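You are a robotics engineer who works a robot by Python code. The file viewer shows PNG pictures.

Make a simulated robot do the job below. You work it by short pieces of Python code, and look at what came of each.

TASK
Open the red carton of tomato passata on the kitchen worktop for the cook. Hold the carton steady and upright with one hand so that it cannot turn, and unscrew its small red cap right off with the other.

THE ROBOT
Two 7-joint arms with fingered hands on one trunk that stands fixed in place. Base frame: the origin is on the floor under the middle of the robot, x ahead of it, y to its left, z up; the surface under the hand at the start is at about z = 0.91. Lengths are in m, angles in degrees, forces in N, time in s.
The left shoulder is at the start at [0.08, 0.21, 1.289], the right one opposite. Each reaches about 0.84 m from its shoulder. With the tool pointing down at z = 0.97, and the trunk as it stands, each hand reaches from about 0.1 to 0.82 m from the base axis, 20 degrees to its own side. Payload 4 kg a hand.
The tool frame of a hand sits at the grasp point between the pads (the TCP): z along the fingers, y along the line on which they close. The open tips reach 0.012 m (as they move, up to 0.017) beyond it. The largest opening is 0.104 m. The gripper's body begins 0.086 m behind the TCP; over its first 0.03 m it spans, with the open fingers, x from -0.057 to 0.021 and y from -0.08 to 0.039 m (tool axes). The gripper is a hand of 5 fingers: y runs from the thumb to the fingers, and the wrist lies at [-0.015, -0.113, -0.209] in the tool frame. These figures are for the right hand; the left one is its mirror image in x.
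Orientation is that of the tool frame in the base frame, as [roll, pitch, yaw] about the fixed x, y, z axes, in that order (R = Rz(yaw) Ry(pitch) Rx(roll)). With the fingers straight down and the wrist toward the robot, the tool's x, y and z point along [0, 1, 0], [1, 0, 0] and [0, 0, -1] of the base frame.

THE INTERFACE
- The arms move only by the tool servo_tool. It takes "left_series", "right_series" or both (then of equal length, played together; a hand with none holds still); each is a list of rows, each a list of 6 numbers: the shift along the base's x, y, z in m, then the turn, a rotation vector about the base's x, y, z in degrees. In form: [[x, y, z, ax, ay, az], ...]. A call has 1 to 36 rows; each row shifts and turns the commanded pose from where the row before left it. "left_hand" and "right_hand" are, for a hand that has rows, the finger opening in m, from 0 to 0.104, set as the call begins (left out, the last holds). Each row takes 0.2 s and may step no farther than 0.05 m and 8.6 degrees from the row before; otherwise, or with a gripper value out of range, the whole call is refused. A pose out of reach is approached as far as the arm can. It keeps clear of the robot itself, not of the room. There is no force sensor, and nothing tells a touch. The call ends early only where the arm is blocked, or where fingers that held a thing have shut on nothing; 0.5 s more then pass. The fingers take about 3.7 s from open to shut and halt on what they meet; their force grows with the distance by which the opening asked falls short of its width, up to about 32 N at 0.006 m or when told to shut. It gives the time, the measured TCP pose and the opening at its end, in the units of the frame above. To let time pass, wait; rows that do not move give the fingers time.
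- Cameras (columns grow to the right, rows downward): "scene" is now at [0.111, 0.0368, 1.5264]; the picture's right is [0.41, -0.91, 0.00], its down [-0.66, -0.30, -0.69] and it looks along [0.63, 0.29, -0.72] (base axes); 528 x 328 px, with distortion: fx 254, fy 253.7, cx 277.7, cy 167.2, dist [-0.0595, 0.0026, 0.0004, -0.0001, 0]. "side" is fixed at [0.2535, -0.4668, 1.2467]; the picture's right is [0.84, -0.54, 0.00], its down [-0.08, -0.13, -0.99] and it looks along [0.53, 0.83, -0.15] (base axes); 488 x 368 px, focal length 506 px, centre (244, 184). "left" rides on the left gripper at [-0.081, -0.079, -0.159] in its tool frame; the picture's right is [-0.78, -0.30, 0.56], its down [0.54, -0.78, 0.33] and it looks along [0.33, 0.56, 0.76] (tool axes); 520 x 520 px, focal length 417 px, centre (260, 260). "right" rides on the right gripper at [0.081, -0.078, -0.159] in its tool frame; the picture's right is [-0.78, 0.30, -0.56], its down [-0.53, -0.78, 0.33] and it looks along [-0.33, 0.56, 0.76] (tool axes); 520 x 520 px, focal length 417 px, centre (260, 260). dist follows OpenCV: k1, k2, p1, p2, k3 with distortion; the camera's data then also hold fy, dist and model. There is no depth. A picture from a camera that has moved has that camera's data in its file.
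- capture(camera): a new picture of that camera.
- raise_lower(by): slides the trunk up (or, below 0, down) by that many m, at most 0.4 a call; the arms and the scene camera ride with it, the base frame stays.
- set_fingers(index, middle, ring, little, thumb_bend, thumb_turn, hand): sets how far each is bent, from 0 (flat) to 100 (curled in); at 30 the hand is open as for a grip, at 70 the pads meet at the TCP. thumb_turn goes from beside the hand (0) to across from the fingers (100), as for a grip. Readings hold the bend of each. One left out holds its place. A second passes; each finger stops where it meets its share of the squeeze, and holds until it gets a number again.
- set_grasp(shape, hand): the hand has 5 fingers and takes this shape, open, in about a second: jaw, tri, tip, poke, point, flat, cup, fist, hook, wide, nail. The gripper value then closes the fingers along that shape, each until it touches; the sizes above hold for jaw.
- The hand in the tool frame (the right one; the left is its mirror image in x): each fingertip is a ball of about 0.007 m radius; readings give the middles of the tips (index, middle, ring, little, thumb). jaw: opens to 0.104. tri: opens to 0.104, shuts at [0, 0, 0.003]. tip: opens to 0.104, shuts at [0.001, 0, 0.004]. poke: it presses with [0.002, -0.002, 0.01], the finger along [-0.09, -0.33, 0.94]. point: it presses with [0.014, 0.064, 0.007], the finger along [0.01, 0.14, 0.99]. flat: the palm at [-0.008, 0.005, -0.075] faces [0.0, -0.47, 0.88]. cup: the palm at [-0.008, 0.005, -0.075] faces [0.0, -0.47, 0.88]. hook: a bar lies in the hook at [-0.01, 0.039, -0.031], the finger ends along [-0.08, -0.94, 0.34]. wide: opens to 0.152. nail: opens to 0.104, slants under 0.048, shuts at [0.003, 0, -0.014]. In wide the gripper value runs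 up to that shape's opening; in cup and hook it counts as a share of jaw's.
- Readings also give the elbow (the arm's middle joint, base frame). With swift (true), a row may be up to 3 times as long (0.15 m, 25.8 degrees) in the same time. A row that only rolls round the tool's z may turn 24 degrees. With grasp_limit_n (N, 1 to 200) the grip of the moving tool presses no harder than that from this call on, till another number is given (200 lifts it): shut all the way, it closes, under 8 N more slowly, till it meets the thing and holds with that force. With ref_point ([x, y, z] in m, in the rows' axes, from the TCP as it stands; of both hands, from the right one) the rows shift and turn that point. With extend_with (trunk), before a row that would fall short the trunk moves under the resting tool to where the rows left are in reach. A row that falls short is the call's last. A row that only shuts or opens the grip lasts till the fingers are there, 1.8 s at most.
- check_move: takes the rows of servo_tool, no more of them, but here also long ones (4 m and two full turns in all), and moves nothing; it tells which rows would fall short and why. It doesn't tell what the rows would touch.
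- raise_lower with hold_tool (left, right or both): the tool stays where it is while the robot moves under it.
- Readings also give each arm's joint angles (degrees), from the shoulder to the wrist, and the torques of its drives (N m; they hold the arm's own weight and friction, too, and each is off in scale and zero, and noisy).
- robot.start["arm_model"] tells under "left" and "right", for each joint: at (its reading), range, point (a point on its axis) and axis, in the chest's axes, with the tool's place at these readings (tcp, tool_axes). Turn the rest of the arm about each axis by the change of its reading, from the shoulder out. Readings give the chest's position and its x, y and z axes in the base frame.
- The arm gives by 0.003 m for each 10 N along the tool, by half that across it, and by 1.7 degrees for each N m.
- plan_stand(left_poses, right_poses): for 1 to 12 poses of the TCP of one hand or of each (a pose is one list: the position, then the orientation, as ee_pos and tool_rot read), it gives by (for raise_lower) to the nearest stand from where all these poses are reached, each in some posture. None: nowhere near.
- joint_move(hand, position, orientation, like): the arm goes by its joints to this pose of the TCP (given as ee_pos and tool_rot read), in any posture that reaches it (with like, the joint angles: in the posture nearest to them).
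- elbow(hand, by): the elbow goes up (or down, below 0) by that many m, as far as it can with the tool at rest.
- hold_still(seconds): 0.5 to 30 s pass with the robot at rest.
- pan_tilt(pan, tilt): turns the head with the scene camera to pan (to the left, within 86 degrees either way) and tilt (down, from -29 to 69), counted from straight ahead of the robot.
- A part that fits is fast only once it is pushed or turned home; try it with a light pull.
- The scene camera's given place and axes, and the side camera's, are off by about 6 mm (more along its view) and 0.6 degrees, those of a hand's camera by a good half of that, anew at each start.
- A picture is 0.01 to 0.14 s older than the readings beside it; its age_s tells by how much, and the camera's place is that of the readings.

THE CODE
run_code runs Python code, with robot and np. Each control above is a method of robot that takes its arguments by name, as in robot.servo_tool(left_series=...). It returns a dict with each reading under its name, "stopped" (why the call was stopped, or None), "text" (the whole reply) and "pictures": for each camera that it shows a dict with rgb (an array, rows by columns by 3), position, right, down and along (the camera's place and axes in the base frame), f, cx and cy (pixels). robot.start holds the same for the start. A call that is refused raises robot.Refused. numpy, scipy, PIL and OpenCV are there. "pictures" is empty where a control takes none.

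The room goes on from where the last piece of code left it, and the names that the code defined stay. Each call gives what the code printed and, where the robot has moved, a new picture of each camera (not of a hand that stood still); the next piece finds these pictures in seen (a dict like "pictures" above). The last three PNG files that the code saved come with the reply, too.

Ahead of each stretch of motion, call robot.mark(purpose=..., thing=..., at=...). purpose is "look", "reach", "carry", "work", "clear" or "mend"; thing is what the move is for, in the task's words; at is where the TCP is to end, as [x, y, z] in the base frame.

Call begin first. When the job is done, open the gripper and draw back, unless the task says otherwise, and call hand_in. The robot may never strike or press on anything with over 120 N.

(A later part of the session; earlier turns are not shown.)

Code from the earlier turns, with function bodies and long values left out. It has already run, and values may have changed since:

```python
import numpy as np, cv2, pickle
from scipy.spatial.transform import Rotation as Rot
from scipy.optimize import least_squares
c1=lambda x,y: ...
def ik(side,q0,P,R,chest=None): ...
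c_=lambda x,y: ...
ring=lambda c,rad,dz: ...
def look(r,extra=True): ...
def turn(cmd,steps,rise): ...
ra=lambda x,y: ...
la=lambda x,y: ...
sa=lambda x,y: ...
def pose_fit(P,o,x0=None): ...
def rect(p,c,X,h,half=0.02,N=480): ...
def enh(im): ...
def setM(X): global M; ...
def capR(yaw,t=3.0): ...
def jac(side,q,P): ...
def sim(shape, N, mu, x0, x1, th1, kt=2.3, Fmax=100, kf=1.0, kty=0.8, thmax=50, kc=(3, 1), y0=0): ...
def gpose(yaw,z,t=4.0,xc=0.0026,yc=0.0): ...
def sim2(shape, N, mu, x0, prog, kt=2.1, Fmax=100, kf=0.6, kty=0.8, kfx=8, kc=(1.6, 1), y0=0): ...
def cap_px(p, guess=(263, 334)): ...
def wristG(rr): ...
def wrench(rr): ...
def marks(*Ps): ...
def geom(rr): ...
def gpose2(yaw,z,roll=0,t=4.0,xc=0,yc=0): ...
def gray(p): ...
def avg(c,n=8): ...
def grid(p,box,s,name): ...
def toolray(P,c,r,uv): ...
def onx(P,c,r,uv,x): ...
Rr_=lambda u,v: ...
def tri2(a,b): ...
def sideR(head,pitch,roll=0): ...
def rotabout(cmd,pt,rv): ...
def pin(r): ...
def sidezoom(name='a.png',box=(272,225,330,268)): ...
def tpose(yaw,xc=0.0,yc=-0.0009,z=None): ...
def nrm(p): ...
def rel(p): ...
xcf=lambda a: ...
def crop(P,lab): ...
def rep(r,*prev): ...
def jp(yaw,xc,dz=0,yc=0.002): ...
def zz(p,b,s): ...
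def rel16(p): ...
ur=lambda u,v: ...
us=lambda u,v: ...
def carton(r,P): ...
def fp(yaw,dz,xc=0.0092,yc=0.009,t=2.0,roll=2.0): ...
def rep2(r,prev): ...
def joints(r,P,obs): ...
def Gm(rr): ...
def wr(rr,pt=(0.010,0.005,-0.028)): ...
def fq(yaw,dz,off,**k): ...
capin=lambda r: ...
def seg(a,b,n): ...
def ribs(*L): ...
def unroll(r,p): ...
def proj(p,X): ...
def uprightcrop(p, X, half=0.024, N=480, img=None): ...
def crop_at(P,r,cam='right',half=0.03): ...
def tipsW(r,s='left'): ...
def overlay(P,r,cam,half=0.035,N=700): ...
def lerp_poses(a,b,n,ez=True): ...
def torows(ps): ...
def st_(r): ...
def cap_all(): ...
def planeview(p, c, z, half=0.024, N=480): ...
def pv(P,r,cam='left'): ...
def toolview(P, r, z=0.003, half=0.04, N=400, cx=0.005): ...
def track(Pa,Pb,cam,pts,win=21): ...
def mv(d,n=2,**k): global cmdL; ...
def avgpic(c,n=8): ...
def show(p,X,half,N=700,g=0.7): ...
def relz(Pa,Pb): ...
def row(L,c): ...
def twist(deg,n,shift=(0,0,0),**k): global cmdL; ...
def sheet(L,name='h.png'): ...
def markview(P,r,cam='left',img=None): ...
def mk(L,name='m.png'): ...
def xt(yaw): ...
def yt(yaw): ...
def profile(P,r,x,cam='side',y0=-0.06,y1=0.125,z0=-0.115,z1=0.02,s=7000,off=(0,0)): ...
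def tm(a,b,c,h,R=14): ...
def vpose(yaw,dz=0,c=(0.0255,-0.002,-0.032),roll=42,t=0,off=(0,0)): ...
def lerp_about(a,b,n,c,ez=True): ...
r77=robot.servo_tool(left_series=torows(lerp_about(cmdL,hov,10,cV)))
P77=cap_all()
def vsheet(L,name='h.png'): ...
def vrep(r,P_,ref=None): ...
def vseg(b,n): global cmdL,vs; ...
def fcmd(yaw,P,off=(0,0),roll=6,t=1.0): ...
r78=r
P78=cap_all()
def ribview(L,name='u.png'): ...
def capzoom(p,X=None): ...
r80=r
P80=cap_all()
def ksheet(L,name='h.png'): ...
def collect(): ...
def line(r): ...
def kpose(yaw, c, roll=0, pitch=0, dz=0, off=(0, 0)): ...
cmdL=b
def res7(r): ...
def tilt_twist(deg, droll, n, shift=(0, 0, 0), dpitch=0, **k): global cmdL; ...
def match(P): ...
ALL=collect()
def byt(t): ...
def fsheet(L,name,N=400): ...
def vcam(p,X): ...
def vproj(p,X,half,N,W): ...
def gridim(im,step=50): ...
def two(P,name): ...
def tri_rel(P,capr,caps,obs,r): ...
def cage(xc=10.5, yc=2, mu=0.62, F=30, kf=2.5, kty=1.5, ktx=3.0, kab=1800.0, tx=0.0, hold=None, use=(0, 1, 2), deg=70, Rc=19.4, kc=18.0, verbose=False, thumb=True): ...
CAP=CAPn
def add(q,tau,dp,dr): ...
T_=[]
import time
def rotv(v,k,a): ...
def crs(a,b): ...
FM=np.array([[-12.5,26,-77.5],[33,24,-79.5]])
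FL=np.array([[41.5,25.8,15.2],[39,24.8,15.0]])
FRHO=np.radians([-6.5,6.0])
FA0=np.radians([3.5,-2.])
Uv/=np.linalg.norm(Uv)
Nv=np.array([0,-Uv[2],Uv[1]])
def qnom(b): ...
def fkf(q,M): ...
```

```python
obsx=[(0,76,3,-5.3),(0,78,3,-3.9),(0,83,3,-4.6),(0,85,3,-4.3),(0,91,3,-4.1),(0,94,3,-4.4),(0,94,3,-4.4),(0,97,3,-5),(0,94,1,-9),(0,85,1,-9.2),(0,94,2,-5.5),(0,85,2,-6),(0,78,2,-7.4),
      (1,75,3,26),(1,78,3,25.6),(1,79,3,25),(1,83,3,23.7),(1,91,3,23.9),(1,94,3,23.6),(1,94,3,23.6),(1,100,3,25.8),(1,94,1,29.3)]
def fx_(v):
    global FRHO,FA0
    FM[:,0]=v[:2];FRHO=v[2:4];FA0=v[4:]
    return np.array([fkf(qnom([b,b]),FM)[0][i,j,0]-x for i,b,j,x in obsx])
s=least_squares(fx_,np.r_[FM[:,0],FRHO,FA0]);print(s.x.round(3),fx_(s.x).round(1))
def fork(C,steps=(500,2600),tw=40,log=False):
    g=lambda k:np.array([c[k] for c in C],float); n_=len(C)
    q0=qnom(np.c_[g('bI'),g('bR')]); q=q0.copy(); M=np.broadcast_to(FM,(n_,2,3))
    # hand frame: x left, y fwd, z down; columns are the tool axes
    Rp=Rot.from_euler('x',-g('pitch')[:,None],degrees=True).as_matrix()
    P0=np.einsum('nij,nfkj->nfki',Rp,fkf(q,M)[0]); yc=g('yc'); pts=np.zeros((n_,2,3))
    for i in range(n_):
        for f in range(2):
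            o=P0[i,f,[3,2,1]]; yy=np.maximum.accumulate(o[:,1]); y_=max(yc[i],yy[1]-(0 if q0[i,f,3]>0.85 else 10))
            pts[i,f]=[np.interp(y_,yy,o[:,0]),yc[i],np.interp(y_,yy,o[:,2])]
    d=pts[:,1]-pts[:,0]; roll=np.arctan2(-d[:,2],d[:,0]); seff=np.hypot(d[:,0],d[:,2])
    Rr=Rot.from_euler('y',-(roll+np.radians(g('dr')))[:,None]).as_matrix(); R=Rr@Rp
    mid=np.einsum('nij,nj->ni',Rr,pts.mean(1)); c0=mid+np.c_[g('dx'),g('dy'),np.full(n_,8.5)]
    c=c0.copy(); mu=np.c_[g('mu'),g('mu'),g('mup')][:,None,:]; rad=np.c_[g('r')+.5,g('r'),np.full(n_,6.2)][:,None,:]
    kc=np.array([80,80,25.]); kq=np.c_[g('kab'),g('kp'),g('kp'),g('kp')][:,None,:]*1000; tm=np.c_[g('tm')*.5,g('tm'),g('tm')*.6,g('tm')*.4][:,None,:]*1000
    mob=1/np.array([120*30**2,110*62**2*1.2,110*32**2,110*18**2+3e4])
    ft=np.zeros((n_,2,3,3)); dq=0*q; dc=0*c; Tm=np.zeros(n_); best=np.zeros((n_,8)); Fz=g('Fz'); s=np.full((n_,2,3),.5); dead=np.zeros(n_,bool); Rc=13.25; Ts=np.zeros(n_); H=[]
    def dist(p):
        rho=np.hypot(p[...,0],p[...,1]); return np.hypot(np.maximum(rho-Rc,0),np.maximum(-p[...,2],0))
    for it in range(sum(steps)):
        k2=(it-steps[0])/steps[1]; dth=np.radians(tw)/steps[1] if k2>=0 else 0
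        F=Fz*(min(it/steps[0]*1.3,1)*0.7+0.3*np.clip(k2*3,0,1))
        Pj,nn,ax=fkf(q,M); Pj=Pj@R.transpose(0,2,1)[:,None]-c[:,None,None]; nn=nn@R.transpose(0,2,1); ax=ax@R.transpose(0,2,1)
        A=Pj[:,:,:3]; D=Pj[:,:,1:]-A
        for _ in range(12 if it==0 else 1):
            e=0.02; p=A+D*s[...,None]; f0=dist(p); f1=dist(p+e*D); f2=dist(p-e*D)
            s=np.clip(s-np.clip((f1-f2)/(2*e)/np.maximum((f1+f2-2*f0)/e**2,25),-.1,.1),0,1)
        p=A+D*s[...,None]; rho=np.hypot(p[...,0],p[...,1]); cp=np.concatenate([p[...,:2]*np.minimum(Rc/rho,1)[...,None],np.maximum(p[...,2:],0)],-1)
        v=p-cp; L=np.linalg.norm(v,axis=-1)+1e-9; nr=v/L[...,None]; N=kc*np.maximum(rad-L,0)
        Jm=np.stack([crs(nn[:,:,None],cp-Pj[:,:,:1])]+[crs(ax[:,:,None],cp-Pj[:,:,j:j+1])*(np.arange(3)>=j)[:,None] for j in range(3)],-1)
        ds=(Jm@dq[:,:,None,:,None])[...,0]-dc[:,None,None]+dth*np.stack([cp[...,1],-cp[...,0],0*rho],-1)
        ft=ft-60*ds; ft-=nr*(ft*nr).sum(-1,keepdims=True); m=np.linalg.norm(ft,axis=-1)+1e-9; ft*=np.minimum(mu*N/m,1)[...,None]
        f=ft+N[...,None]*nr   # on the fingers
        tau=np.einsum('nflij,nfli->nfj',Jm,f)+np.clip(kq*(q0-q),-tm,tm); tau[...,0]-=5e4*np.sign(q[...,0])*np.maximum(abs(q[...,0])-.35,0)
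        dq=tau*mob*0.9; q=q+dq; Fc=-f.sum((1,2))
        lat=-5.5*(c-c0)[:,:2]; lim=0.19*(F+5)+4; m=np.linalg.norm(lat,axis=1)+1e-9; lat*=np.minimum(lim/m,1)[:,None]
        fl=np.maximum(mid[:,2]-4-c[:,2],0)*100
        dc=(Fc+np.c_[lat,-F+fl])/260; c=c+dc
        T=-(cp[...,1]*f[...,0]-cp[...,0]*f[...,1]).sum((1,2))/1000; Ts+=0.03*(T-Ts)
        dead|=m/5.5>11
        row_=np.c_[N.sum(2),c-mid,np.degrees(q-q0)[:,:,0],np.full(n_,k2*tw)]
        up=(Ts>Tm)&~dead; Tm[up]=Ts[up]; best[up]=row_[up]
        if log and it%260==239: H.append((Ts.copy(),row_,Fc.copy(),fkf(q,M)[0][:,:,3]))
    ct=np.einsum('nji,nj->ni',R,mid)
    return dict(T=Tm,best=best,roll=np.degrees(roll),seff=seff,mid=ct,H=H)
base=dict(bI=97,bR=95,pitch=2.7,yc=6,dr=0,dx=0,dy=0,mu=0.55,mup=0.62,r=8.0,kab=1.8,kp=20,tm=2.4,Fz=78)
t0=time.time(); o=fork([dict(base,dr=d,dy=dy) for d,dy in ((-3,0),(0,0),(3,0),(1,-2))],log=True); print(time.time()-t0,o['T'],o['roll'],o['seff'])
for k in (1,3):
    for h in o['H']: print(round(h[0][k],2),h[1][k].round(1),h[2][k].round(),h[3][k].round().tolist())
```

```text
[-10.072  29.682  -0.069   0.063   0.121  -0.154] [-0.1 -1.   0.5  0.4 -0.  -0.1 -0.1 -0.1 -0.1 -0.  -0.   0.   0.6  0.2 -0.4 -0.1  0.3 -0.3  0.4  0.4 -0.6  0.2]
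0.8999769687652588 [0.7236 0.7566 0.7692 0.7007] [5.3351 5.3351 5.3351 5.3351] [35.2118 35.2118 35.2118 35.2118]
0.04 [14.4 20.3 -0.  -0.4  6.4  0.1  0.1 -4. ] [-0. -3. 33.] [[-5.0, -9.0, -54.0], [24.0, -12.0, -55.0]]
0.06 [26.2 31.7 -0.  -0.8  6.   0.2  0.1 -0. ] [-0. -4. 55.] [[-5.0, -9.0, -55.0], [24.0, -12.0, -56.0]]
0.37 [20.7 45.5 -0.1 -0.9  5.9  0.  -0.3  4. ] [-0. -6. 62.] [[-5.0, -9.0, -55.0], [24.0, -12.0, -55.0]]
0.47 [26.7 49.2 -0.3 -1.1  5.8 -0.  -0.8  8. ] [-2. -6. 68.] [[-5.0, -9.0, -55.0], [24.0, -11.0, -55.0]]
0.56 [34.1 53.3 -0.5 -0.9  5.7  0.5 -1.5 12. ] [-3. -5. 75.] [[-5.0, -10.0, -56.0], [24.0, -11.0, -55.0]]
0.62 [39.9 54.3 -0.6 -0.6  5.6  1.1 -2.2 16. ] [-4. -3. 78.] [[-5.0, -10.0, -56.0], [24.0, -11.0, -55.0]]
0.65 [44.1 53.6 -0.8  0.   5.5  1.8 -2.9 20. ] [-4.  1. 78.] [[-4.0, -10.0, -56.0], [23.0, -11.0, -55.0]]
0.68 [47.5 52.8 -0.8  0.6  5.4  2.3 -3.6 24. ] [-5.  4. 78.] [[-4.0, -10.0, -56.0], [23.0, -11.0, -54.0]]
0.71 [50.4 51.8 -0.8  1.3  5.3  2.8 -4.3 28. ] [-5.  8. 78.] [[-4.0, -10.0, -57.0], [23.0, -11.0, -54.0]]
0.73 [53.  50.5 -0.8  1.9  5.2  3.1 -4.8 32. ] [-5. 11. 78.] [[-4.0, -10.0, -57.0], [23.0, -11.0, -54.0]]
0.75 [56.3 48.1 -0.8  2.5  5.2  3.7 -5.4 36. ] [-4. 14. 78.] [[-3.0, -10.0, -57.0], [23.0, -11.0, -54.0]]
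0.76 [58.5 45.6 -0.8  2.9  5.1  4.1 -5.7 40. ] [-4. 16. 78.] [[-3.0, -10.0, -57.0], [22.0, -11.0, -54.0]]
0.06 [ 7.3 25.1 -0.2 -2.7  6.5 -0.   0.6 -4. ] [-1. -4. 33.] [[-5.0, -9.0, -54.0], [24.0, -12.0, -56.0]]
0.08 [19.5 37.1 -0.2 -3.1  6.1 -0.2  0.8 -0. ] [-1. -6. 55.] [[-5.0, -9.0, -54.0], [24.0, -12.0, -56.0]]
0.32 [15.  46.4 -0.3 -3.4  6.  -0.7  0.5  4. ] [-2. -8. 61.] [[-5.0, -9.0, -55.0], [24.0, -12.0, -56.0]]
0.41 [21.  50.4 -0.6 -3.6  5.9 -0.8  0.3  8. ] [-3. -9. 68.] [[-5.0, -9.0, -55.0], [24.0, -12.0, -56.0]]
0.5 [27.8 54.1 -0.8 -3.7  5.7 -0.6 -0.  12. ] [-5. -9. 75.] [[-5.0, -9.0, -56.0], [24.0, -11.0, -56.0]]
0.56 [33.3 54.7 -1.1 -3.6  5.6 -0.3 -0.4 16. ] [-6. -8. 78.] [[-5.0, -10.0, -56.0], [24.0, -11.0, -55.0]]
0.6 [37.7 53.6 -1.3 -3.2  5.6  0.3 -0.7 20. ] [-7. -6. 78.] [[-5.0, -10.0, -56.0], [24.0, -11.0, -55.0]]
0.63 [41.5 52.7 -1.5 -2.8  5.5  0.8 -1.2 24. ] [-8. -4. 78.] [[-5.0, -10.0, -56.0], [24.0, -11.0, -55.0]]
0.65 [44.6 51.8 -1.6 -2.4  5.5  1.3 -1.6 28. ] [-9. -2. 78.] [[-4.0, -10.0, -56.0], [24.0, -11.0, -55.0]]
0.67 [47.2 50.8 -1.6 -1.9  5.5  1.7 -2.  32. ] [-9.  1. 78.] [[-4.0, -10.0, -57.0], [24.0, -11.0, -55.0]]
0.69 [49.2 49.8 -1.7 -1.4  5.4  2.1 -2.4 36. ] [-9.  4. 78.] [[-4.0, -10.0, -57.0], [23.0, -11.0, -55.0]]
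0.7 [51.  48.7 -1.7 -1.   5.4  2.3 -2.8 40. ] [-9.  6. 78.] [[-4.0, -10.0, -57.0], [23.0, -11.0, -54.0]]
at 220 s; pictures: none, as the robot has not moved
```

```python
C=[]
for bI,bR in ((97,95),(100,100),(94,100),(91,100),(88,100),(86,100),(84,100),(82,100),(88,96),(85,96),(82,94),(100,88),(100,85),(100,82),(100,80),(97,80),(83,83)):
    for pitch in (-5,5,15,25):
        a=np.radians(pitch); Pj=fkf(qnom([bI,bR]),FM)[0]; yd=max((Pj[:,2,1]*np.cos(a)+Pj[:,2,2]*np.sin(a)))
        for dy in (-4,0,4,8,12,16,20): C.append(dict(base,bI=bI,bR=bR,pitch=pitch,yc=yd+dy,rel=dy))
t0=time.time(); o=fork(C); print(time.time()-t0)
for i in np.argsort(-o['T'])[:40]:
    c=C[i]; print(c['bI'],c['bR'],'p',c['pitch'],'rel',c['rel'],'yc %.1f'%c['yc'],'roll %.0f s %.1f T %.2f'%(o['roll'][i],o['seff'][i],o['T'][i]),o['best'][i].round(1))
```

```text
5.575598239898682
82 100 p 5 rel 0 yc -1.2 roll 36 s 40.6 T 1.13 [102.2  96.1   1.   -1.    0.6  -6.5  -0.6  26.8]
82 100 p -5 rel 4 yc 6.4 roll 33 s 39.6 T 1.01 [94.  89.2  0.1 -0.1  2.4 -2.7 -2.4 27.9]
100 85 p -5 rel 8 yc 8.1 roll -12 s 34.9 T 0.93 [ 70.4  66.2  -0.    2.7   6.8   7.1 -11.3  40. ]
100 85 p 5 rel 8 yc 3.0 roll -10 s 35.2 T 0.92 [ 79.2  58.8  -0.3   3.1   5.5   6.8 -11.5  40. ]
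84 100 p 5 rel 0 yc -2.9 roll 34 s 39.3 T 0.91 [ 79.2  84.8   0.4  -1.6   1.2 -12.7   0.7  30.3]
84 100 p 15 rel -4 yc -10.9 roll 35 s 39.0 T 0.91 [ 84.1  79.8   0.4  -1.9   0.5 -16.4   2.9  32.7]
100 88 p 5 rel 8 yc 1.1 roll -8 s 34.4 T 0.90 [69.3 59.1 -1.6  2.9  6.6  6.7 -8.1 40. ]
84 100 p -5 rel 0 yc 1.1 roll 37 s 39.4 T 0.90 [ 91.   76.1   1.3  -2.2  -0.1 -14.6   5.2  29.4]
100 88 p -5 rel 12 yc 10.7 roll -5 s 35.0 T 0.87 [64.1 59.   0.2  3.6  6.1  8.5 -9.7 40. ]
82 94 p 5 rel -4 yc -5.2 roll 31 s 37.1 T 0.86 [61.4 65.9  0.5 -1.   3.4 -2.1  2.6 14.6]
86 100 p -5 rel 0 yc -0.0 roll 35 s 37.9 T 0.85 [ 80.8  70.    1.4  -2.7  -2.2 -18.4   6.7  39.6]
100 85 p -5 rel 12 yc 12.1 roll -7 s 35.6 T 0.84 [ 74.1  58.1   0.2   3.8   5.4   9.8 -11.5  40. ]
100 82 p -5 rel 8 yc 9.9 roll -14 s 35.7 T 0.83 [ 77.1  65.3   0.9   2.1   4.8   5.2 -11.6  40. ]
84 100 p 5 rel 4 yc 1.1 roll 29 s 38.5 T 0.83 [67.5 79.4  0.1 -0.6  3.2 -6.3 -2.2 26.7]
84 100 p -5 rel 4 yc 5.1 roll 32 s 38.5 T 0.82 [71.4 76.2 -0.1 -1.5  2.9 -8.2 -0.5 29. ]
86 100 p 15 rel -4 yc -12.7 roll 32 s 37.1 T 0.82 [ 56.2  69.6   0.1  -2.7   2.4 -14.5   0.6  32.2]
88 100 p -5 rel 0 yc -0.9 roll 32 s 36.5 T 0.80 [ 74.9  66.2   0.3  -2.8  -1.2 -18.    8.4  38.9]
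82 94 p -5 rel 4 yc 6.4 roll 26 s 37.4 T 0.80 [59.1 75.2  0.5 -0.5  4.  -1.6 -0.6 18.6]
91 100 p -5 rel 0 yc -1.7 roll 27 s 34.5 T 0.79 [ 61.7  56.4  -1.1  -2.7   1.1 -14.    5.7  40. ]
82 94 p -5 rel -4 yc -1.6 roll 31 s 36.6 T 0.79 [54.6 64.5 -0.1 -5.2 -4.5 -4.7  7.4 40. ]
100 88 p -5 rel 8 yc 6.7 roll -10 s 34.1 T 0.79 [51.3 57.3 -0.1  0.4  7.2  2.3 -1.3 40. ]
97 95 p -5 rel 16 yc 13.9 roll 6 s 36.0 T 0.79 [60.7 50.4 -0.3  2.4  4.5  7.6 -8.9 40. ]
100 85 p 15 rel 4 yc -5.9 roll -14 s 34.9 T 0.79 [ 75.   42.5  -0.7   2.6   4.8  -0.7 -11.2  40. ]
82 94 p -5 rel 0 yc 2.4 roll 30 s 37.6 T 0.79 [55.  65.8  0.9 -1.7  3.6 -2.6  0.5 14.4]
86 100 p 5 rel 0 yc -4.4 roll 32 s 37.9 T 0.78 [ 66.4  74.5  -0.1  -1.8   1.5 -15.    1.4  30.8]
100 100 p 5 rel 16 yc 7.1 roll 6 s 36.1 T 0.78 [56.8 51.2 -0.   1.3  4.9  4.6 -7.8 40. ]
82 100 p 5 rel 4 yc 2.8 roll 30 s 39.5 T 0.77 [77.4 71.   0.1  0.3  2.7  0.4 -3.8 21.5]
94 100 p -5 rel 16 yc 14.3 roll 11 s 36.5 T 0.77 [69.4 42.9 -0.4  3.5  3.7  7.2 -9.8 40. ]
86 100 p 5 rel -4 yc -8.4 roll 33 s 36.7 T 0.77 [51.1 59.5 -0.  -3.6 -4.6 -9.6  8.4 35.3]
82 94 p 15 rel -4 yc -8.9 roll 32 s 38.0 T 0.77 [78.  67.6 -0.3  1.5  3.4 -1.   2.9 23.8]
100 82 p 5 rel 8 yc 5.4 roll -11 s 36.0 T 0.76 [ 78.9  56.3   0.8   2.2   3.7   4.8 -11.6  40. ]
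100 88 p 15 rel 8 yc -4.4 roll -7 s 34.7 T 0.76 [81.9 42.5 -1.9  3.7  5.9  4.5 -8.9 31.6]
94 100 p -5 rel 12 yc 10.3 roll 14 s 35.5 T 0.76 [57.8 48.6 -1.4  0.2  4.8  2.  -5.  40. ]
100 100 p -5 rel 16 yc 14.5 roll 7 s 36.0 T 0.76 [45.2 60.1  0.1 -2.8  5.   3.3 -6.  40. ]
84 100 p 25 rel -4 yc -14.6 roll 35 s 39.7 T 0.75 [80.6 69.7 -0.5 -0.9  2.5 -9.6  2.2 20.3]
86 100 p 5 rel 4 yc -0.4 roll 27 s 37.5 T 0.74 [58.6 71.6 -0.3 -0.9  3.3 -9.6 -1.3 29.4]
100 85 p 5 rel 12 yc 7.0 roll -4 s 36.0 T 0.74 [ 77.6  48.6  -0.    4.    4.5   8.5 -11.5  40. ]
82 100 p 25 rel -4 yc -12.3 roll 38 s 41.7 T 0.74 [57.8 57.5 -0.   0.2 -4.3  8.2 -0.2 11.2]
100 82 p -5 rel 12 yc 13.9 roll -7 s 36.2 T 0.73 [ 82.3  63.3   0.8   2.9   3.    8.7 -11.7  40. ]
82 100 p 15 rel 0 yc -4.9 roll 35 s 41.1 T 0.73 [91.7 65.8  0.1  1.   1.1  1.6 -3.2 19.5]
at 220 s; pictures: none, as the robot has not moved
```

```python
rng=np.random.default_rng(0)
PS=[dict(r=rng.uniform(6.8,7.7),kab=rng.uniform(1.2,3),kp=rng.uniform(14,30),tm=rng.uniform(2.2,3.2),dr=rng.normal(0,1.5),dx=rng.normal(0,.8),dy=rng.normal(0,1.3),mu=rng.uniform(.45,.7)) for _ in range(8)]
def scan(D_,tw=40):
    C=[]
    for d in D_:
        a=np.radians(d['pitch']); Pj=fkf(qnom([d['bI'],d['bR']]),FM)[0]; yd=(Pj[:,2,1]*np.cos(a)+Pj[:,2,2]*np.sin(a)).max()
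        for p in PS:
            c=dict(base,**p); c.update({k:v for k,v in d.items() if k not in('dr','dy','dx')}); c['yc']=yd+d.get('rel',0)
            for k in ('dr','dy','dx'): c[k]+=d.get(k,0)
            C.append(c)
    o=fork(C,tw=tw); n=len(PS); T=o['T'].reshape(-1,n)
    for i in np.argsort(-T.mean(1))[:22]:
        print(D_[i],'roll %.0f s %.1f T %.2f'%(o['roll'][i*n],o['seff'][i*n],T[i].mean()),T[i].round(2),o['best'][i*n:(i+1)*n].mean(0).round(1))
    return o
D_=[dict(bI=bI,bR=100,pitch=p,dy=dy,dr=dr) for bI in (81,83,85,87,89) for p in (-12,-4,4,12) for dy in (-2,1,4) for dr in (-6,-2,2)]+[dict(bI=97,bR=95,pitch=2.7,rel=12)]
t0=time.time(); o=scan(D_); print(time.time()-t0,o['T'][-8:].round(2))
```

```text
{'bI': 85, 'bR': 100, 'pitch': 12, 'dy': -2, 'dr': -6} roll 32 s 38.8 T 1.01 [1.13 1.06 1.04 0.93 1.13 0.89 0.77 1.13] [68.3 77.3  0.6 -4.5 -3.3 -6.8  5.2 36.2]
{'bI': 85, 'bR': 100, 'pitch': 4, 'dy': 1, 'dr': -6} roll 33 s 38.6 T 1.01 [0.95 1.16 1.05 1.04 1.08 1.06 0.8  0.91] [72.6 78.   0.7 -0.9 -2.6 -6.2  3.6 37.5]
{'bI': 85, 'bR': 100, 'pitch': -12, 'dy': 4, 'dr': -2} roll 36 s 38.7 T 0.99 [0.9  0.99 1.13 1.2  0.97 0.85 1.18 0.72] [89.  77.9  0.3  3.1  0.6 -7.6  2.3 29.1]
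{'bI': 85, 'bR': 100, 'pitch': -12, 'dy': 1, 'dr': 2} roll 36 s 38.7 T 0.96 [0.97 0.77 1.14 1.12 1.2  1.04 0.54 0.91] [ 79.5  68.    1.2  -0.3  -1.7 -10.7   3.4  29.2]
{'bI': 87, 'bR': 100, 'pitch': -12, 'dy': 1, 'dr': 2} roll 33 s 37.2 T 0.95 [0.96 0.83 1.09 1.12 0.99 0.9  0.97 0.78] [ 80.3  67.8   0.9  -0.7  -1.  -12.7   4.3  29.2]
{'bI': 87, 'bR': 100, 'pitch': -12, 'dy': 1, 'dr': -2} roll 33 s 37.2 T 0.94 [0.91 0.96 0.89 0.98 1.08 0.97 0.91 0.82] [ 76.3  70.3   1.   -1.2  -0.6 -12.1   5.   31.5]
{'bI': 85, 'bR': 100, 'pitch': 12, 'dy': 1, 'dr': -6} roll 32 s 38.8 T 0.92 [0.92 1.28 0.67 1.03 1.03 0.81 0.93 0.7 ] [74.  80.8  0.7 -0.6 -1.4 -4.8  1.4 31.3]
{'bI': 87, 'bR': 100, 'pitch': -4, 'dy': 1, 'dr': -6} roll 33 s 37.2 T 0.92 [0.88 1.   0.89 0.92 1.01 0.91 0.94 0.83] [ 65.7  69.7   0.8  -1.5  -1.6 -11.1   5.1  36.7]
{'bI': 85, 'bR': 100, 'pitch': -12, 'dy': 4, 'dr': 2} roll 36 s 38.7 T 0.92 [0.8  0.9  1.02 1.1  0.9  0.78 1.2  0.65] [87.9 74.3 -0.1  3.2 -0.  -7.7  1.7 28.3]
{'bI': 89, 'bR': 100, 'pitch': -12, 'dy': 1, 'dr': 2} roll 29 s 35.9 T 0.92 [0.93 0.73 1.06 1.06 0.91 0.91 0.92 0.83] [ 76.4  61.4   0.1  -0.9  -0.5 -11.2   5.1  35.6]
{'bI': 87, 'bR': 100, 'pitch': -12, 'dy': -2, 'dr': 2} roll 33 s 37.2 T 0.92 [0.96 0.86 0.84 0.79 1.03 1.06 0.8  0.98] [ 69.3  61.8   1.7  -3.8  -3.8 -14.9   5.7  35.1]
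{'bI': 85, 'bR': 100, 'pitch': -12, 'dy': 1, 'dr': -2} roll 36 s 38.7 T 0.92 [0.91 0.72 1.09 0.78 1.2  1.12 0.52 1.  ] [74.2 66.6  1.4 -0.3 -2.  -9.7  4.1 30.8]
{'bI': 85, 'bR': 100, 'pitch': -12, 'dy': 4, 'dr': -6} roll 36 s 38.7 T 0.91 [0.88 0.93 0.89 0.88 1.16 1.05 0.61 0.89] [72.7 72.   0.3  2.4 -0.9 -4.8  2.5 35. ]
{'bI': 85, 'bR': 100, 'pitch': 4, 'dy': -2, 'dr': -6} roll 33 s 38.6 T 0.90 [1.08 0.88 0.9  0.78 0.96 1.11 0.31 1.22] [60.6 65.   0.6 -4.3 -4.6 -5.6  6.9 38.5]
{'bI': 87, 'bR': 100, 'pitch': -12, 'dy': 1, 'dr': -6} roll 33 s 37.2 T 0.90 [0.88 0.96 0.81 0.94 0.97 0.93 0.91 0.83] [ 63.   66.    1.   -1.8  -1.4 -10.1   5.   37.3]
{'bI': 85, 'bR': 100, 'pitch': -4, 'dy': 1, 'dr': -6} roll 36 s 38.6 T 0.89 [0.97 0.93 0.94 0.86 0.82 1.05 0.62 0.96] [63.3 66.1  0.7 -0.7 -2.6 -6.1  3.7 36.4]
{'bI': 87, 'bR': 100, 'pitch': -4, 'dy': -2, 'dr': 2} roll 33 s 37.2 T 0.89 [0.91 0.86 1.01 0.79 0.98 0.94 0.81 0.8 ] [ 70.4  63.9   1.1  -4.   -3.8 -15.3   6.2  39.2]
{'bI': 85, 'bR': 100, 'pitch': -4, 'dy': 1, 'dr': -2} roll 36 s 38.6 T 0.88 [0.82 0.8  1.1  1.31 1.02 0.81 0.56 0.62] [81.2 69.3  0.7 -0.2 -1.5 -9.9  3.9 34.2]
{'bI': 87, 'bR': 100, 'pitch': -12, 'dy': -2, 'dr': -2} roll 33 s 37.2 T 0.87 [0.91 0.82 0.77 0.76 0.97 1.04 0.77 0.91] [ 64.   60.7   1.6  -4.2  -3.7 -14.1   5.9  35.1]
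{'bI': 87, 'bR': 100, 'pitch': 4, 'dy': -2, 'dr': -2} roll 31 s 37.2 T 0.87 [0.84 0.91 0.84 0.82 1.03 0.91 0.84 0.74] [ 64.7  67.2   0.5  -4.2  -2.9 -12.3   5.9  35. ]
{'bI': 87, 'bR': 100, 'pitch': -4, 'dy': 1, 'dr': -2} roll 33 s 37.2 T 0.86 [0.85 1.02 0.8  1.08 0.85 0.79 0.91 0.6 ] [ 77.6  70.    0.6  -0.9  -1.  -13.1   4.9  35.7]
{'bI': 89, 'bR': 100, 'pitch': -12, 'dy': -2, 'dr': 2} roll 29 s 35.9 T 0.86 [0.89 0.63 0.86 0.74 0.99 1.04 0.77 0.98] [ 65.   60.7   1.6  -4.8  -3.7 -16.5   6.5  34.4]
16.756738424301147 [0.87 0.64 0.54 0.71 0.79 0.77 0.66 0.81]
at 220 s; pictures: none, as the robot has not moved
```

```python
D_=[dict(bI=bI,bR=bR,pitch=p,rel=rel,dr=dr,dy=dy) for bI,bR in ((100,88),(100,85),(100,82),(100,79),(96,82)) for p in (-8,0,8) for rel,dy in ((0,2),(4,0),(8,0),(12,0)) for dr in (-6,-2,2)]
t0=time.time(); o=scan(D_,50); print(time.time()-t0)
```

```text
{'bI': 100, 'bR': 85, 'pitch': 0, 'rel': 8, 'dr': 2, 'dy': 0} roll -11 s 35.0 T 0.97 [0.93 0.92 1.03 1.12 0.82 1.03 0.99 0.91] [ 87.8  70.9   0.6   3.1   2.8   2.3 -11.3  49.3]
{'bI': 100, 'bR': 88, 'pitch': 8, 'rel': 8, 'dr': 2, 'dy': 0} roll -7 s 34.5 T 0.96 [1.03 0.89 1.09 0.95 0.92 0.85 1.   0.97] [84.3 55.7 -0.8  4.2  4.4  4.1 -9.2 41.2]
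{'bI': 100, 'bR': 85, 'pitch': 0, 'rel': 8, 'dr': -2, 'dy': 0} roll -11 s 35.0 T 0.95 [0.92 0.99 0.99 1.12 0.82 0.96 0.89 0.88] [ 84.1  72.6   0.9   3.5   3.5   2.2 -11.4  48.7]
{'bI': 100, 'bR': 88, 'pitch': 0, 'rel': 8, 'dr': 2, 'dy': 0} roll -9 s 34.2 T 0.94 [1.06 0.81 0.83 0.95 0.99 0.94 0.89 1.05] [72.  63.9 -1.2  2.1  5.4  4.3 -6.5 43.6]
{'bI': 100, 'bR': 88, 'pitch': -8, 'rel': 8, 'dr': -6, 'dy': 0} roll -10 s 34.0 T 0.93 [1.23 0.7  0.79 0.76 1.09 1.07 0.72 1.09] [51.9 74.3  2.   0.2  4.7 -2.2 -2.6 32.8]
{'bI': 100, 'bR': 85, 'pitch': -8, 'rel': 8, 'dr': 2, 'dy': 0} roll -13 s 34.8 T 0.93 [1.02 0.75 0.79 0.97 0.93 1.06 0.91 1.  ] [74.7 71.3  0.1  1.9  4.9  2.8 -9.8 48.2]
{'bI': 100, 'bR': 88, 'pitch': -8, 'rel': 12, 'dr': -6, 'dy': 0} roll -6 s 34.9 T 0.91 [0.93 0.93 1.04 0.95 0.85 0.82 0.9  0.86] [61.3 71.2  1.8  3.4  3.7  2.4 -7.7 43. ]
{'bI': 100, 'bR': 85, 'pitch': 8, 'rel': 4, 'dr': 2, 'dy': 0} roll -15 s 34.8 T 0.90 [0.83 0.83 0.86 0.99 0.85 1.04 0.91 0.86] [79.  62.7  0.3  1.6  2.3 -2.7 -9.6 50. ]
{'bI': 100, 'bR': 85, 'pitch': 8, 'rel': 8, 'dr': 2, 'dy': 0} roll -9 s 35.3 T 0.89 [0.85 0.94 1.03 1.05 0.72 0.87 0.88 0.79] [ 85.3  60.9   0.5   3.7   2.3   2.7 -11.4  48.2]
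{'bI': 100, 'bR': 88, 'pitch': -8, 'rel': 12, 'dr': 2, 'dy': 0} roll -6 s 34.9 T 0.88 [0.92 0.8  0.95 0.93 0.83 0.83 0.95 0.87] [67.2 62.6  0.   3.   4.8  5.9 -8.6 43. ]
{'bI': 100, 'bR': 88, 'pitch': -8, 'rel': 8, 'dr': -2, 'dy': 0} roll -10 s 34.0 T 0.88 [1.08 0.7  0.75 0.74 0.96 1.05 0.72 1.05] [51.2 67.4  1.1  0.3  5.6 -0.5 -2.4 34.7]
{'bI': 100, 'bR': 88, 'pitch': 8, 'rel': 8, 'dr': -2, 'dy': 0} roll -7 s 34.5 T 0.87 [1.   0.76 0.98 0.92 0.81 0.79 0.95 0.78] [75.3 54.8 -0.4  3.7  5.3  2.9 -7.1 38.4]
{'bI': 100, 'bR': 88, 'pitch': -8, 'rel': 12, 'dr': -2, 'dy': 0} roll -6 s 34.9 T 0.87 [0.92 0.85 0.97 0.91 0.82 0.81 0.85 0.85] [61.3 64.5  1.1  2.9  4.7  3.7 -7.7 42.3]
{'bI': 100, 'bR': 85, 'pitch': 0, 'rel': 8, 'dr': -6, 'dy': 0} roll -11 s 35.0 T 0.85 [0.92 0.79 0.82 0.91 0.79 0.88 0.88 0.83] [ 73.3  69.5   1.2   3.1   3.8   1.4 -10.9  47.9]
{'bI': 100, 'bR': 88, 'pitch': -8, 'rel': 8, 'dr': 2, 'dy': 0} roll -10 s 34.0 T 0.85 [1.01 0.71 0.6  0.76 0.89 1.01 0.75 1.06] [51.8 63.9 -0.4 -0.4  6.1  1.5 -2.6 42.2]
{'bI': 100, 'bR': 85, 'pitch': -8, 'rel': 8, 'dr': -2, 'dy': 0} roll -13 s 34.8 T 0.85 [1.04 0.69 0.61 0.78 0.92 0.99 0.8  0.96] [61.8 70.6  0.6  1.   5.   1.4 -8.2 44.9]
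{'bI': 100, 'bR': 85, 'pitch': 0, 'rel': 4, 'dr': 2, 'dy': 0} roll -16 s 34.6 T 0.84 [0.72 0.75 0.67 0.87 0.9  1.08 0.83 0.94] [74.5 67.  -0.2  0.1  3.2 -3.  -7.6 50. ]
{'bI': 100, 'bR': 85, 'pitch': 8, 'rel': 4, 'dr': -2, 'dy': 0} roll -15 s 34.8 T 0.84 [0.75 0.81 0.77 0.9  0.8  1.04 0.86 0.83] [73.7 60.8  0.4  1.4  3.4 -2.7 -9.1 47.5]
{'bI': 100, 'bR': 85, 'pitch': 8, 'rel': 8, 'dr': -2, 'dy': 0} roll -9 s 35.3 T 0.84 [0.81 0.87 0.97 0.97 0.69 0.81 0.84 0.74] [ 80.4  60.1   0.8   3.8   3.3   2.4 -11.1  45.7]
{'bI': 96, 'bR': 82, 'pitch': -8, 'rel': 8, 'dr': 2, 'dy': 0} roll -9 s 35.3 T 0.83 [0.77 0.86 0.98 1.02 0.69 0.88 0.76 0.7 ] [ 83.6  66.4   1.    3.   -0.2   0.7 -11.6  48.7]
{'bI': 100, 'bR': 88, 'pitch': 0, 'rel': 8, 'dr': -2, 'dy': 0} roll -9 s 34.2 T 0.83 [1.02 0.73 0.63 0.81 0.87 0.88 0.81 0.91] [60.6 58.1 -0.2  1.6  5.7  1.8 -4.4 42.2]
{'bI': 100, 'bR': 88, 'pitch': 0, 'rel': 12, 'dr': 2, 'dy': 0} roll -4 s 35.2 T 0.83 [0.82 0.82 1.01 0.83 0.76 0.75 0.87 0.78] [76.1 54.5 -0.2  4.2  4.1  6.4 -9.6 35.8]
15.856936693191528
at 220 s; pictures: none, as the robot has not moved
```

```python
rng=np.random.default_rng(1)
PS=[dict(r=rng.uniform(6.8,7.9),kab=rng.uniform(1.2,3),kp=rng.uniform(14,30),tm=rng.uniform(2.2,3.2),dr=rng.normal(0,1.5),dx=rng.normal(0,.8),dy=rng.normal(0,1.3),mu=rng.uniform(.45,.7)) for _ in range(10)]
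D_=[dict(bI=bI,bR=100,pitch=p,dy=dy,dr=dr) for bI in (84,85,86,87) for p in (-8,0,8) for dy in (-1,1,3) for dr in (-10,-7,-4,-1)]
t0=time.time(); o=scan(D_,45); print(time.time()-t0)
```

```text
{'bI': 84, 'bR': 100, 'pitch': 8, 'dy': -1, 'dr': -7} roll 34 s 39.4 T 1.15 [0.84 0.91 1.47 1.12 1.33 0.89 1.09 1.26 1.45 1.19] [72.  78.   0.4 -3.7 -3.9 -3.7  5.3 44.8]
{'bI': 84, 'bR': 100, 'pitch': 8, 'dy': 1, 'dr': -7} roll 34 s 39.4 T 1.08 [0.82 1.12 1.25 0.91 0.99 0.89 1.17 1.06 1.22 1.38] [73.  79.9  0.6 -1.3 -2.7 -2.7  2.4 39.9]
{'bI': 84, 'bR': 100, 'pitch': 0, 'dy': 1, 'dr': -4} roll 35 s 39.2 T 1.08 [1.38 0.72 1.09 0.89 1.12 0.91 1.09 1.02 1.4  1.16] [79.5 80.2  0.9 -0.2 -0.6 -8.   1.4 35.1]
{'bI': 84, 'bR': 100, 'pitch': 0, 'dy': 1, 'dr': -7} roll 35 s 39.2 T 1.07 [0.69 0.86 1.31 1.01 1.25 0.75 1.16 1.2  1.46 0.97] [67.4 71.9  0.7 -0.8 -2.9 -3.5  3.2 41. ]
{'bI': 85, 'bR': 100, 'pitch': -8, 'dy': 1, 'dr': -1} roll 36 s 38.7 T 1.05 [1.15 1.06 1.14 0.87 0.87 0.92 0.98 1.1  1.36 1.07] [ 86.   75.8   1.   -0.2  -0.6 -12.9   3.9  31.5]
{'bI': 85, 'bR': 100, 'pitch': 8, 'dy': -1, 'dr': -4} roll 33 s 38.7 T 1.05 [0.93 0.88 1.13 0.96 1.14 0.94 1.12 1.16 1.09 1.16] [69.  74.9  0.5 -3.5 -2.9 -7.3  4.8 40.6]
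{'bI': 84, 'bR': 100, 'pitch': -8, 'dy': 3, 'dr': -7} roll 37 s 39.5 T 1.05 [1.18 0.71 1.22 0.96 1.04 0.84 1.11 1.03 1.31 1.06] [75.9 77.8  0.8  1.7  1.  -7.2  0.9 31.2]
{'bI': 84, 'bR': 100, 'pitch': -8, 'dy': 3, 'dr': -4} roll 37 s 39.5 T 1.05 [1.16 1.18 1.09 0.77 0.94 0.85 0.96 1.16 1.37 0.99] [89.1 80.6  0.5  2.3  0.9 -8.5  1.4 30.7]
{'bI': 84, 'bR': 100, 'pitch': 0, 'dy': 3, 'dr': -10} roll 35 s 39.2 T 1.05 [0.96 1.2  1.29 0.96 0.74 1.04 1.13 0.82 1.   1.33] [68.3 78.4  1.   0.7 -1.8 -3.2  2.1 37.7]
{'bI': 84, 'bR': 100, 'pitch': 0, 'dy': 1, 'dr': -10} roll 35 s 39.2 T 1.05 [0.9  1.01 1.48 0.76 1.01 0.95 0.84 0.96 1.23 1.31] [65.1 73.7  1.1 -2.3 -3.7 -3.8  4.9 42.7]
{'bI': 84, 'bR': 100, 'pitch': -8, 'dy': 1, 'dr': -1} roll 37 s 39.5 T 1.04 [0.43 1.17 1.21 0.88 0.94 0.99 1.02 1.13 1.5  1.14] [ 84.8  74.2   1.    0.   -0.8 -10.4   3.1  31.7]
{'bI': 84, 'bR': 100, 'pitch': 0, 'dy': -1, 'dr': -10} roll 35 s 39.2 T 1.04 [0.82 0.79 1.3  0.85 1.21 0.81 1.17 1.01 1.28 1.14] [64.1 68.8  0.8 -3.8 -4.6 -4.5  6.5 42.3]
{'bI': 85, 'bR': 100, 'pitch': 0, 'dy': 1, 'dr': -7} roll 34 s 38.5 T 1.04 [0.97 0.93 1.2  0.94 1.08 0.99 1.07 1.07 0.97 1.15] [67.9 73.7  0.9 -1.7 -2.6 -7.2  4.9 40.9]
{'bI': 85, 'bR': 100, 'pitch': -8, 'dy': 1, 'dr': -4} roll 36 s 38.7 T 1.03 [1.25 0.77 1.14 0.91 0.98 0.85 1.06 1.03 1.13 1.17] [ 74.1  73.2   1.1  -0.7  -0.2 -11.4   2.7  33. ]
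{'bI': 84, 'bR': 100, 'pitch': 8, 'dy': -1, 'dr': -10} roll 34 s 39.4 T 1.03 [1.08 1.   1.42 0.64 0.93 1.09 0.92 0.93 1.1  1.16] [62.6 76.2  0.6 -5.2 -4.1 -5.   4.8 43. ]
{'bI': 85, 'bR': 100, 'pitch': 0, 'dy': -1, 'dr': -1} roll 34 s 38.5 T 1.03 [1.28 0.78 0.96 0.95 1.02 0.95 1.07 1.   1.32 0.95] [ 81.4  76.7   0.9  -2.4  -1.  -13.2   3.4  33.9]
{'bI': 86, 'bR': 100, 'pitch': -8, 'dy': -1, 'dr': -1} roll 35 s 37.9 T 1.02 [1.16 0.69 1.2  0.91 0.85 1.05 1.01 0.9  1.29 1.19] [ 73.9  67.3   1.3  -2.8  -2.2 -14.6   5.1  36.3]
{'bI': 84, 'bR': 100, 'pitch': 0, 'dy': 3, 'dr': -7} roll 35 s 39.2 T 1.02 [1.06 1.01 1.04 0.78 1.08 0.85 1.   1.06 1.33 1.02] [74.9 77.7  0.9  2.1  0.2 -5.3 -0.1 32.7]
{'bI': 85, 'bR': 100, 'pitch': 0, 'dy': -1, 'dr': -7} roll 34 s 38.5 T 1.02 [0.89 0.78 1.26 0.81 1.15 0.85 1.12 1.09 1.16 1.1 ] [64.8 68.7  0.9 -4.2 -4.6 -7.   7.6 43.8]
{'bI': 84, 'bR': 100, 'pitch': -8, 'dy': 3, 'dr': -10} roll 37 s 39.5 T 1.02 [0.66 0.85 1.28 0.97 1.04 0.76 1.09 1.15 1.32 1.07] [65.3 70.5  0.8  0.8 -1.9 -4.2  3.1 41.5]
{'bI': 85, 'bR': 100, 'pitch': -8, 'dy': 1, 'dr': -10} roll 36 s 38.7 T 1.02 [0.88 0.84 1.27 0.87 1.11 0.88 1.   1.07 1.14 1.11] [62.5 67.6  1.3 -1.9 -3.7 -6.4  6.8 43.4]
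{'bI': 86, 'bR': 100, 'pitch': -8, 'dy': 1, 'dr': -1} roll 35 s 37.9 T 1.02 [1.1  1.   1.14 0.84 0.81 0.87 0.99 1.05 1.3  1.06] [ 81.   72.9   0.8  -0.4  -0.5 -13.7   4.3  31.8]
15.640734195709229
at 220 s; pictures: none, as the robot has not moved
```

```python
dn=dict(base,bI=85,bR=100,pitch=2,dy=0,dr=-6,r=7.3); a=np.radians(2); Pj=fkf(qnom([85,100]),FM)[0]; dn['yc']=(Pj[:,2,1]*np.cos(a)+Pj[:,2,2]*np.sin(a)).max()
o=fork([dn],tw=45,log=True); print(Pj.round(1).tolist(),o['roll'],o['mid'],o['seff'])
for h in o['H']: print(round(h[0][0],2),h[1][0].round(1),h[2][0].round(),h[3][0].round().tolist())
cM=o['mid'][0]/1000; cV=cM
hov=kpose(-18,cM,roll=-28,pitch=2,dz=0.014)
print(hov[0],hov[1].round(2))
robot.mark(purpose='reach',thing='small red cap',at=kpose(-20,cM,roll=-28,pitch=2,dz=0.003)[0].round(4).tolist())
r=mv([0,-0.006,0.008],2)
r=robot.set_fingers(index=85,middle=2,ring=100,little=100,thumb_bend=34,thumb_turn=30,hand='left'); st_(r)
print(robot.check_move(left_series=torows(lerp_about(cmdL,hov,10,cM)))['text'][:500])
```

```text
[[[-10.1, 26.0, -77.5], [-9.2, 20.9, -36.3], [-6.0, -1.6, -24.2], [-3.9, -16.4, -27.1]], [[29.7, 24.0, -79.5], [29.4, 18.0, -41.0], [25.3, -5.8, -46.6], [25.2, -4.7, -61.6]]] [33.6755] [[ 10.0384  -1.2364 -34.8807]] [38.5166]
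0.07 [16.9 19.6  1.2 -0.4  3.1 -0.7  0.1 -4.5] [ 7. -3. 32.] [[-4.0, -17.0, -28.0], [25.0, -4.0, -62.0]]
0.18 [27.3 39.8  1.2 -1.1  1.6 -1.4  0.7 -0. ] [ 7. -6. 54.] [[-4.0, -17.0, -27.0], [25.0, -4.0, -63.0]]
0.41 [34.  53.   1.3 -1.6  1.  -2.5  0.6  4.5] [  6. -10.  60.] [[-4.0, -17.0, -28.0], [25.0, -4.0, -63.0]]
0.4 [48.5 58.7  0.8 -2.2 -1.2 -2.7  2.9  9. ] [  4. -12.  66.] [[-5.0, -17.0, -27.0], [26.0, -4.0, -64.0]]
0.36 [54.9 53.5  0.7 -2.  -4.3 -2.5  6.6 13.5] [  4. -11.  49.] [[-5.0, -16.0, -27.0], [27.0, -4.0, -63.0]]
0.71 [63.7 65.6  0.8 -2.  -4.4 -3.5  6.8 18. ] [  5. -11.  41.] [[-5.0, -17.0, -27.0], [27.0, -4.0, -63.0]]
0.85 [64.2 67.5  0.7 -2.1 -4.5 -3.8  6.8 22.5] [  4. -12.  30.] [[-5.0, -17.0, -27.0], [27.0, -4.0, -63.0]]
0.88 [63.7 67.2  0.7 -2.3 -4.6 -3.8  6.8 27. ] [  4. -13.  23.] [[-5.0, -17.0, -27.0], [27.0, -4.0, -62.0]]
0.91 [63.5 67.2  0.6 -2.5 -4.6 -3.9  6.9 31.5] [  3. -14.  17.] [[-5.0, -17.0, -27.0], [27.0, -3.0, -62.0]]
0.93 [63.6 67.4  0.6 -2.7 -4.6 -4.1  7.  36. ] [  3. -15.  13.] [[-5.0, -17.0, -27.0], [27.0, -3.0, -62.0]]
0.95 [63.8 67.8  0.6 -2.8 -4.7 -4.3  7.2 40.5] [  3. -16.  10.] [[-5.0, -17.0, -27.0], [27.0, -3.0, -62.0]]
0.96 [64.1 68.2  0.5 -3.  -4.7 -4.5  7.4 45. ] [  3. -16.   8.] [[-5.0, -17.0, -27.0], [28.0, -3.0, -62.0]]
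[0.718  0.0709 1.0345] [[ 0.29  0.95 -0.12]
 [ 0.83 -0.31 -0.46]
 [-0.47  0.03 -0.88]]
220.7 None fingers w 0.0081 [0.7228, 0.1115, 1.071] [179.8, -2.0, 96.0] [79, 76, 75, 78, 77, 94] I [ -3.8 -11.8 -10.7] M [10.3 -5.2 -7. ] R [26.  -2.6 -9.2] T [-16.8   4.4  -2. ] {'fw': 0.1, 'lf': -0.1, 'Fz': -0.0, 'M': [0.01, 0.01], 'T': -0.04}
   cmd [0.7227 0.1122 1.071 ]
222.0 None fingers w 0.0525 [0.7227, 0.1119, 1.0706] [179.8, -2.1, 96.1] [85, 29, 90, 92, 34, 60] I [ -5.6 -15.9 -26.3] M [11.3 57.7  6.6] R [ 23.4 -23.  -41.7] T [-58.8 -54.8 -11.7] {'fw': -0.6, 'lf': 0.2, 'Fz': 0.1, 'M': [0.01, 0.0], 'T': 0.04}
every row is in reach
left fingertips at the last pose, as now bent (base frame): [[0.705, 0.083, 1.059], [0.777, 0.059, 1.025], [0.708, 0.116, 1.059], [0.715, 0.126, 1.065], [0.651, 0.043, 1.069]]
at 222 s; pictures: scene, left, side
```

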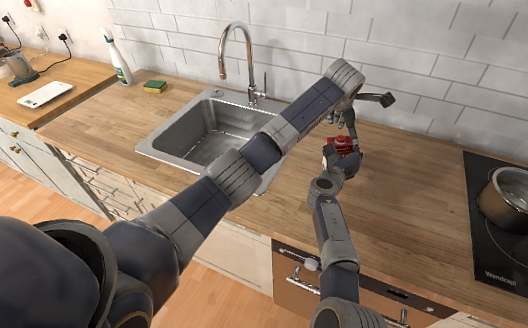

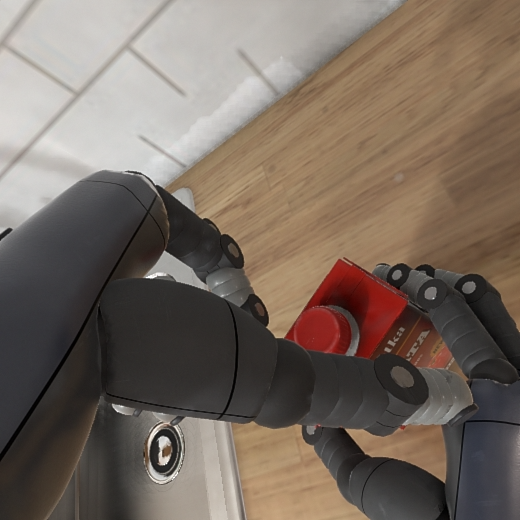

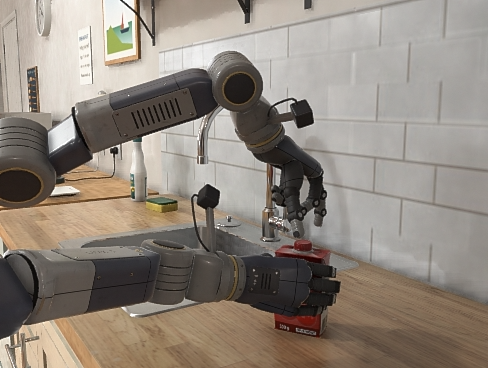

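```python
r=robot.servo_tool(left_series=torows(lerp_about(cmdL,hov,10,cM))); cmdL=hov; st_(r); print(r['left_fingertips'])
PH={c:avgpic(c,4) for c in ('left','right','side')}; rH=r; vrep(r,cap_all())
XR=CAP+[0,0,0.018]; HR=0.04; XS=CAP+[0,0,0.022]; HS=0.05
two(PH,'a.png')
```

```text
224.4 None fingers w 0.0771 [0.7182, 0.071, 1.0331] [177.4, 28.0, 71.0] [85, 2, 100, 100, 33, 30] I [ -5.2 -15.8 -27.1] M [ 11.2 103.9 -17.5] R [ 23.7 -10.  -61.6] T [-91.5 -43.3 -39.3] {'fw': -1.0, 'lf': 0.2, 'Fz': 2.0, 'M': [-0.09, 0.01], 'T': 0.19}
[[-0.0052, -0.0158, -0.0271], [0.0112, 0.1039, -0.0175], [0.0237, -0.01, -0.0616], [0.0364, -0.0102, -0.0669], [-0.0915, -0.0433, -0.0393]]
cap in tool [ 15.9  -1.6 -23.7] carton top/foot shift [[-3.5, -2.8], [0.0, 1.0]]
Vpt [0.7237 0.0957 1.0591] pos-cmd [ 0.2  0.1 -1.4] rot-cmd [-0.1 -0.3  0.2]
L [ 36.4 -10.2 -66.9] tau [0.27, 24.3, 2.27, 7.59, 1.1, 0.71, 0.05] q [6.6, 65.6, -21.7, 34.5, 53.6, -64.1, -9.0] {'fw': -1.3, 'lf': 0.3, 'Fz': 2.1, 'M': [-0.11, 0.01], 'T': 0.22} R [0.7272, 0.1007, 0.996] [178.8, -72.3, 33.0] [-0.28, -0.23, -0.2]
at 224 s; pictures: scene, left, side, a.png
```

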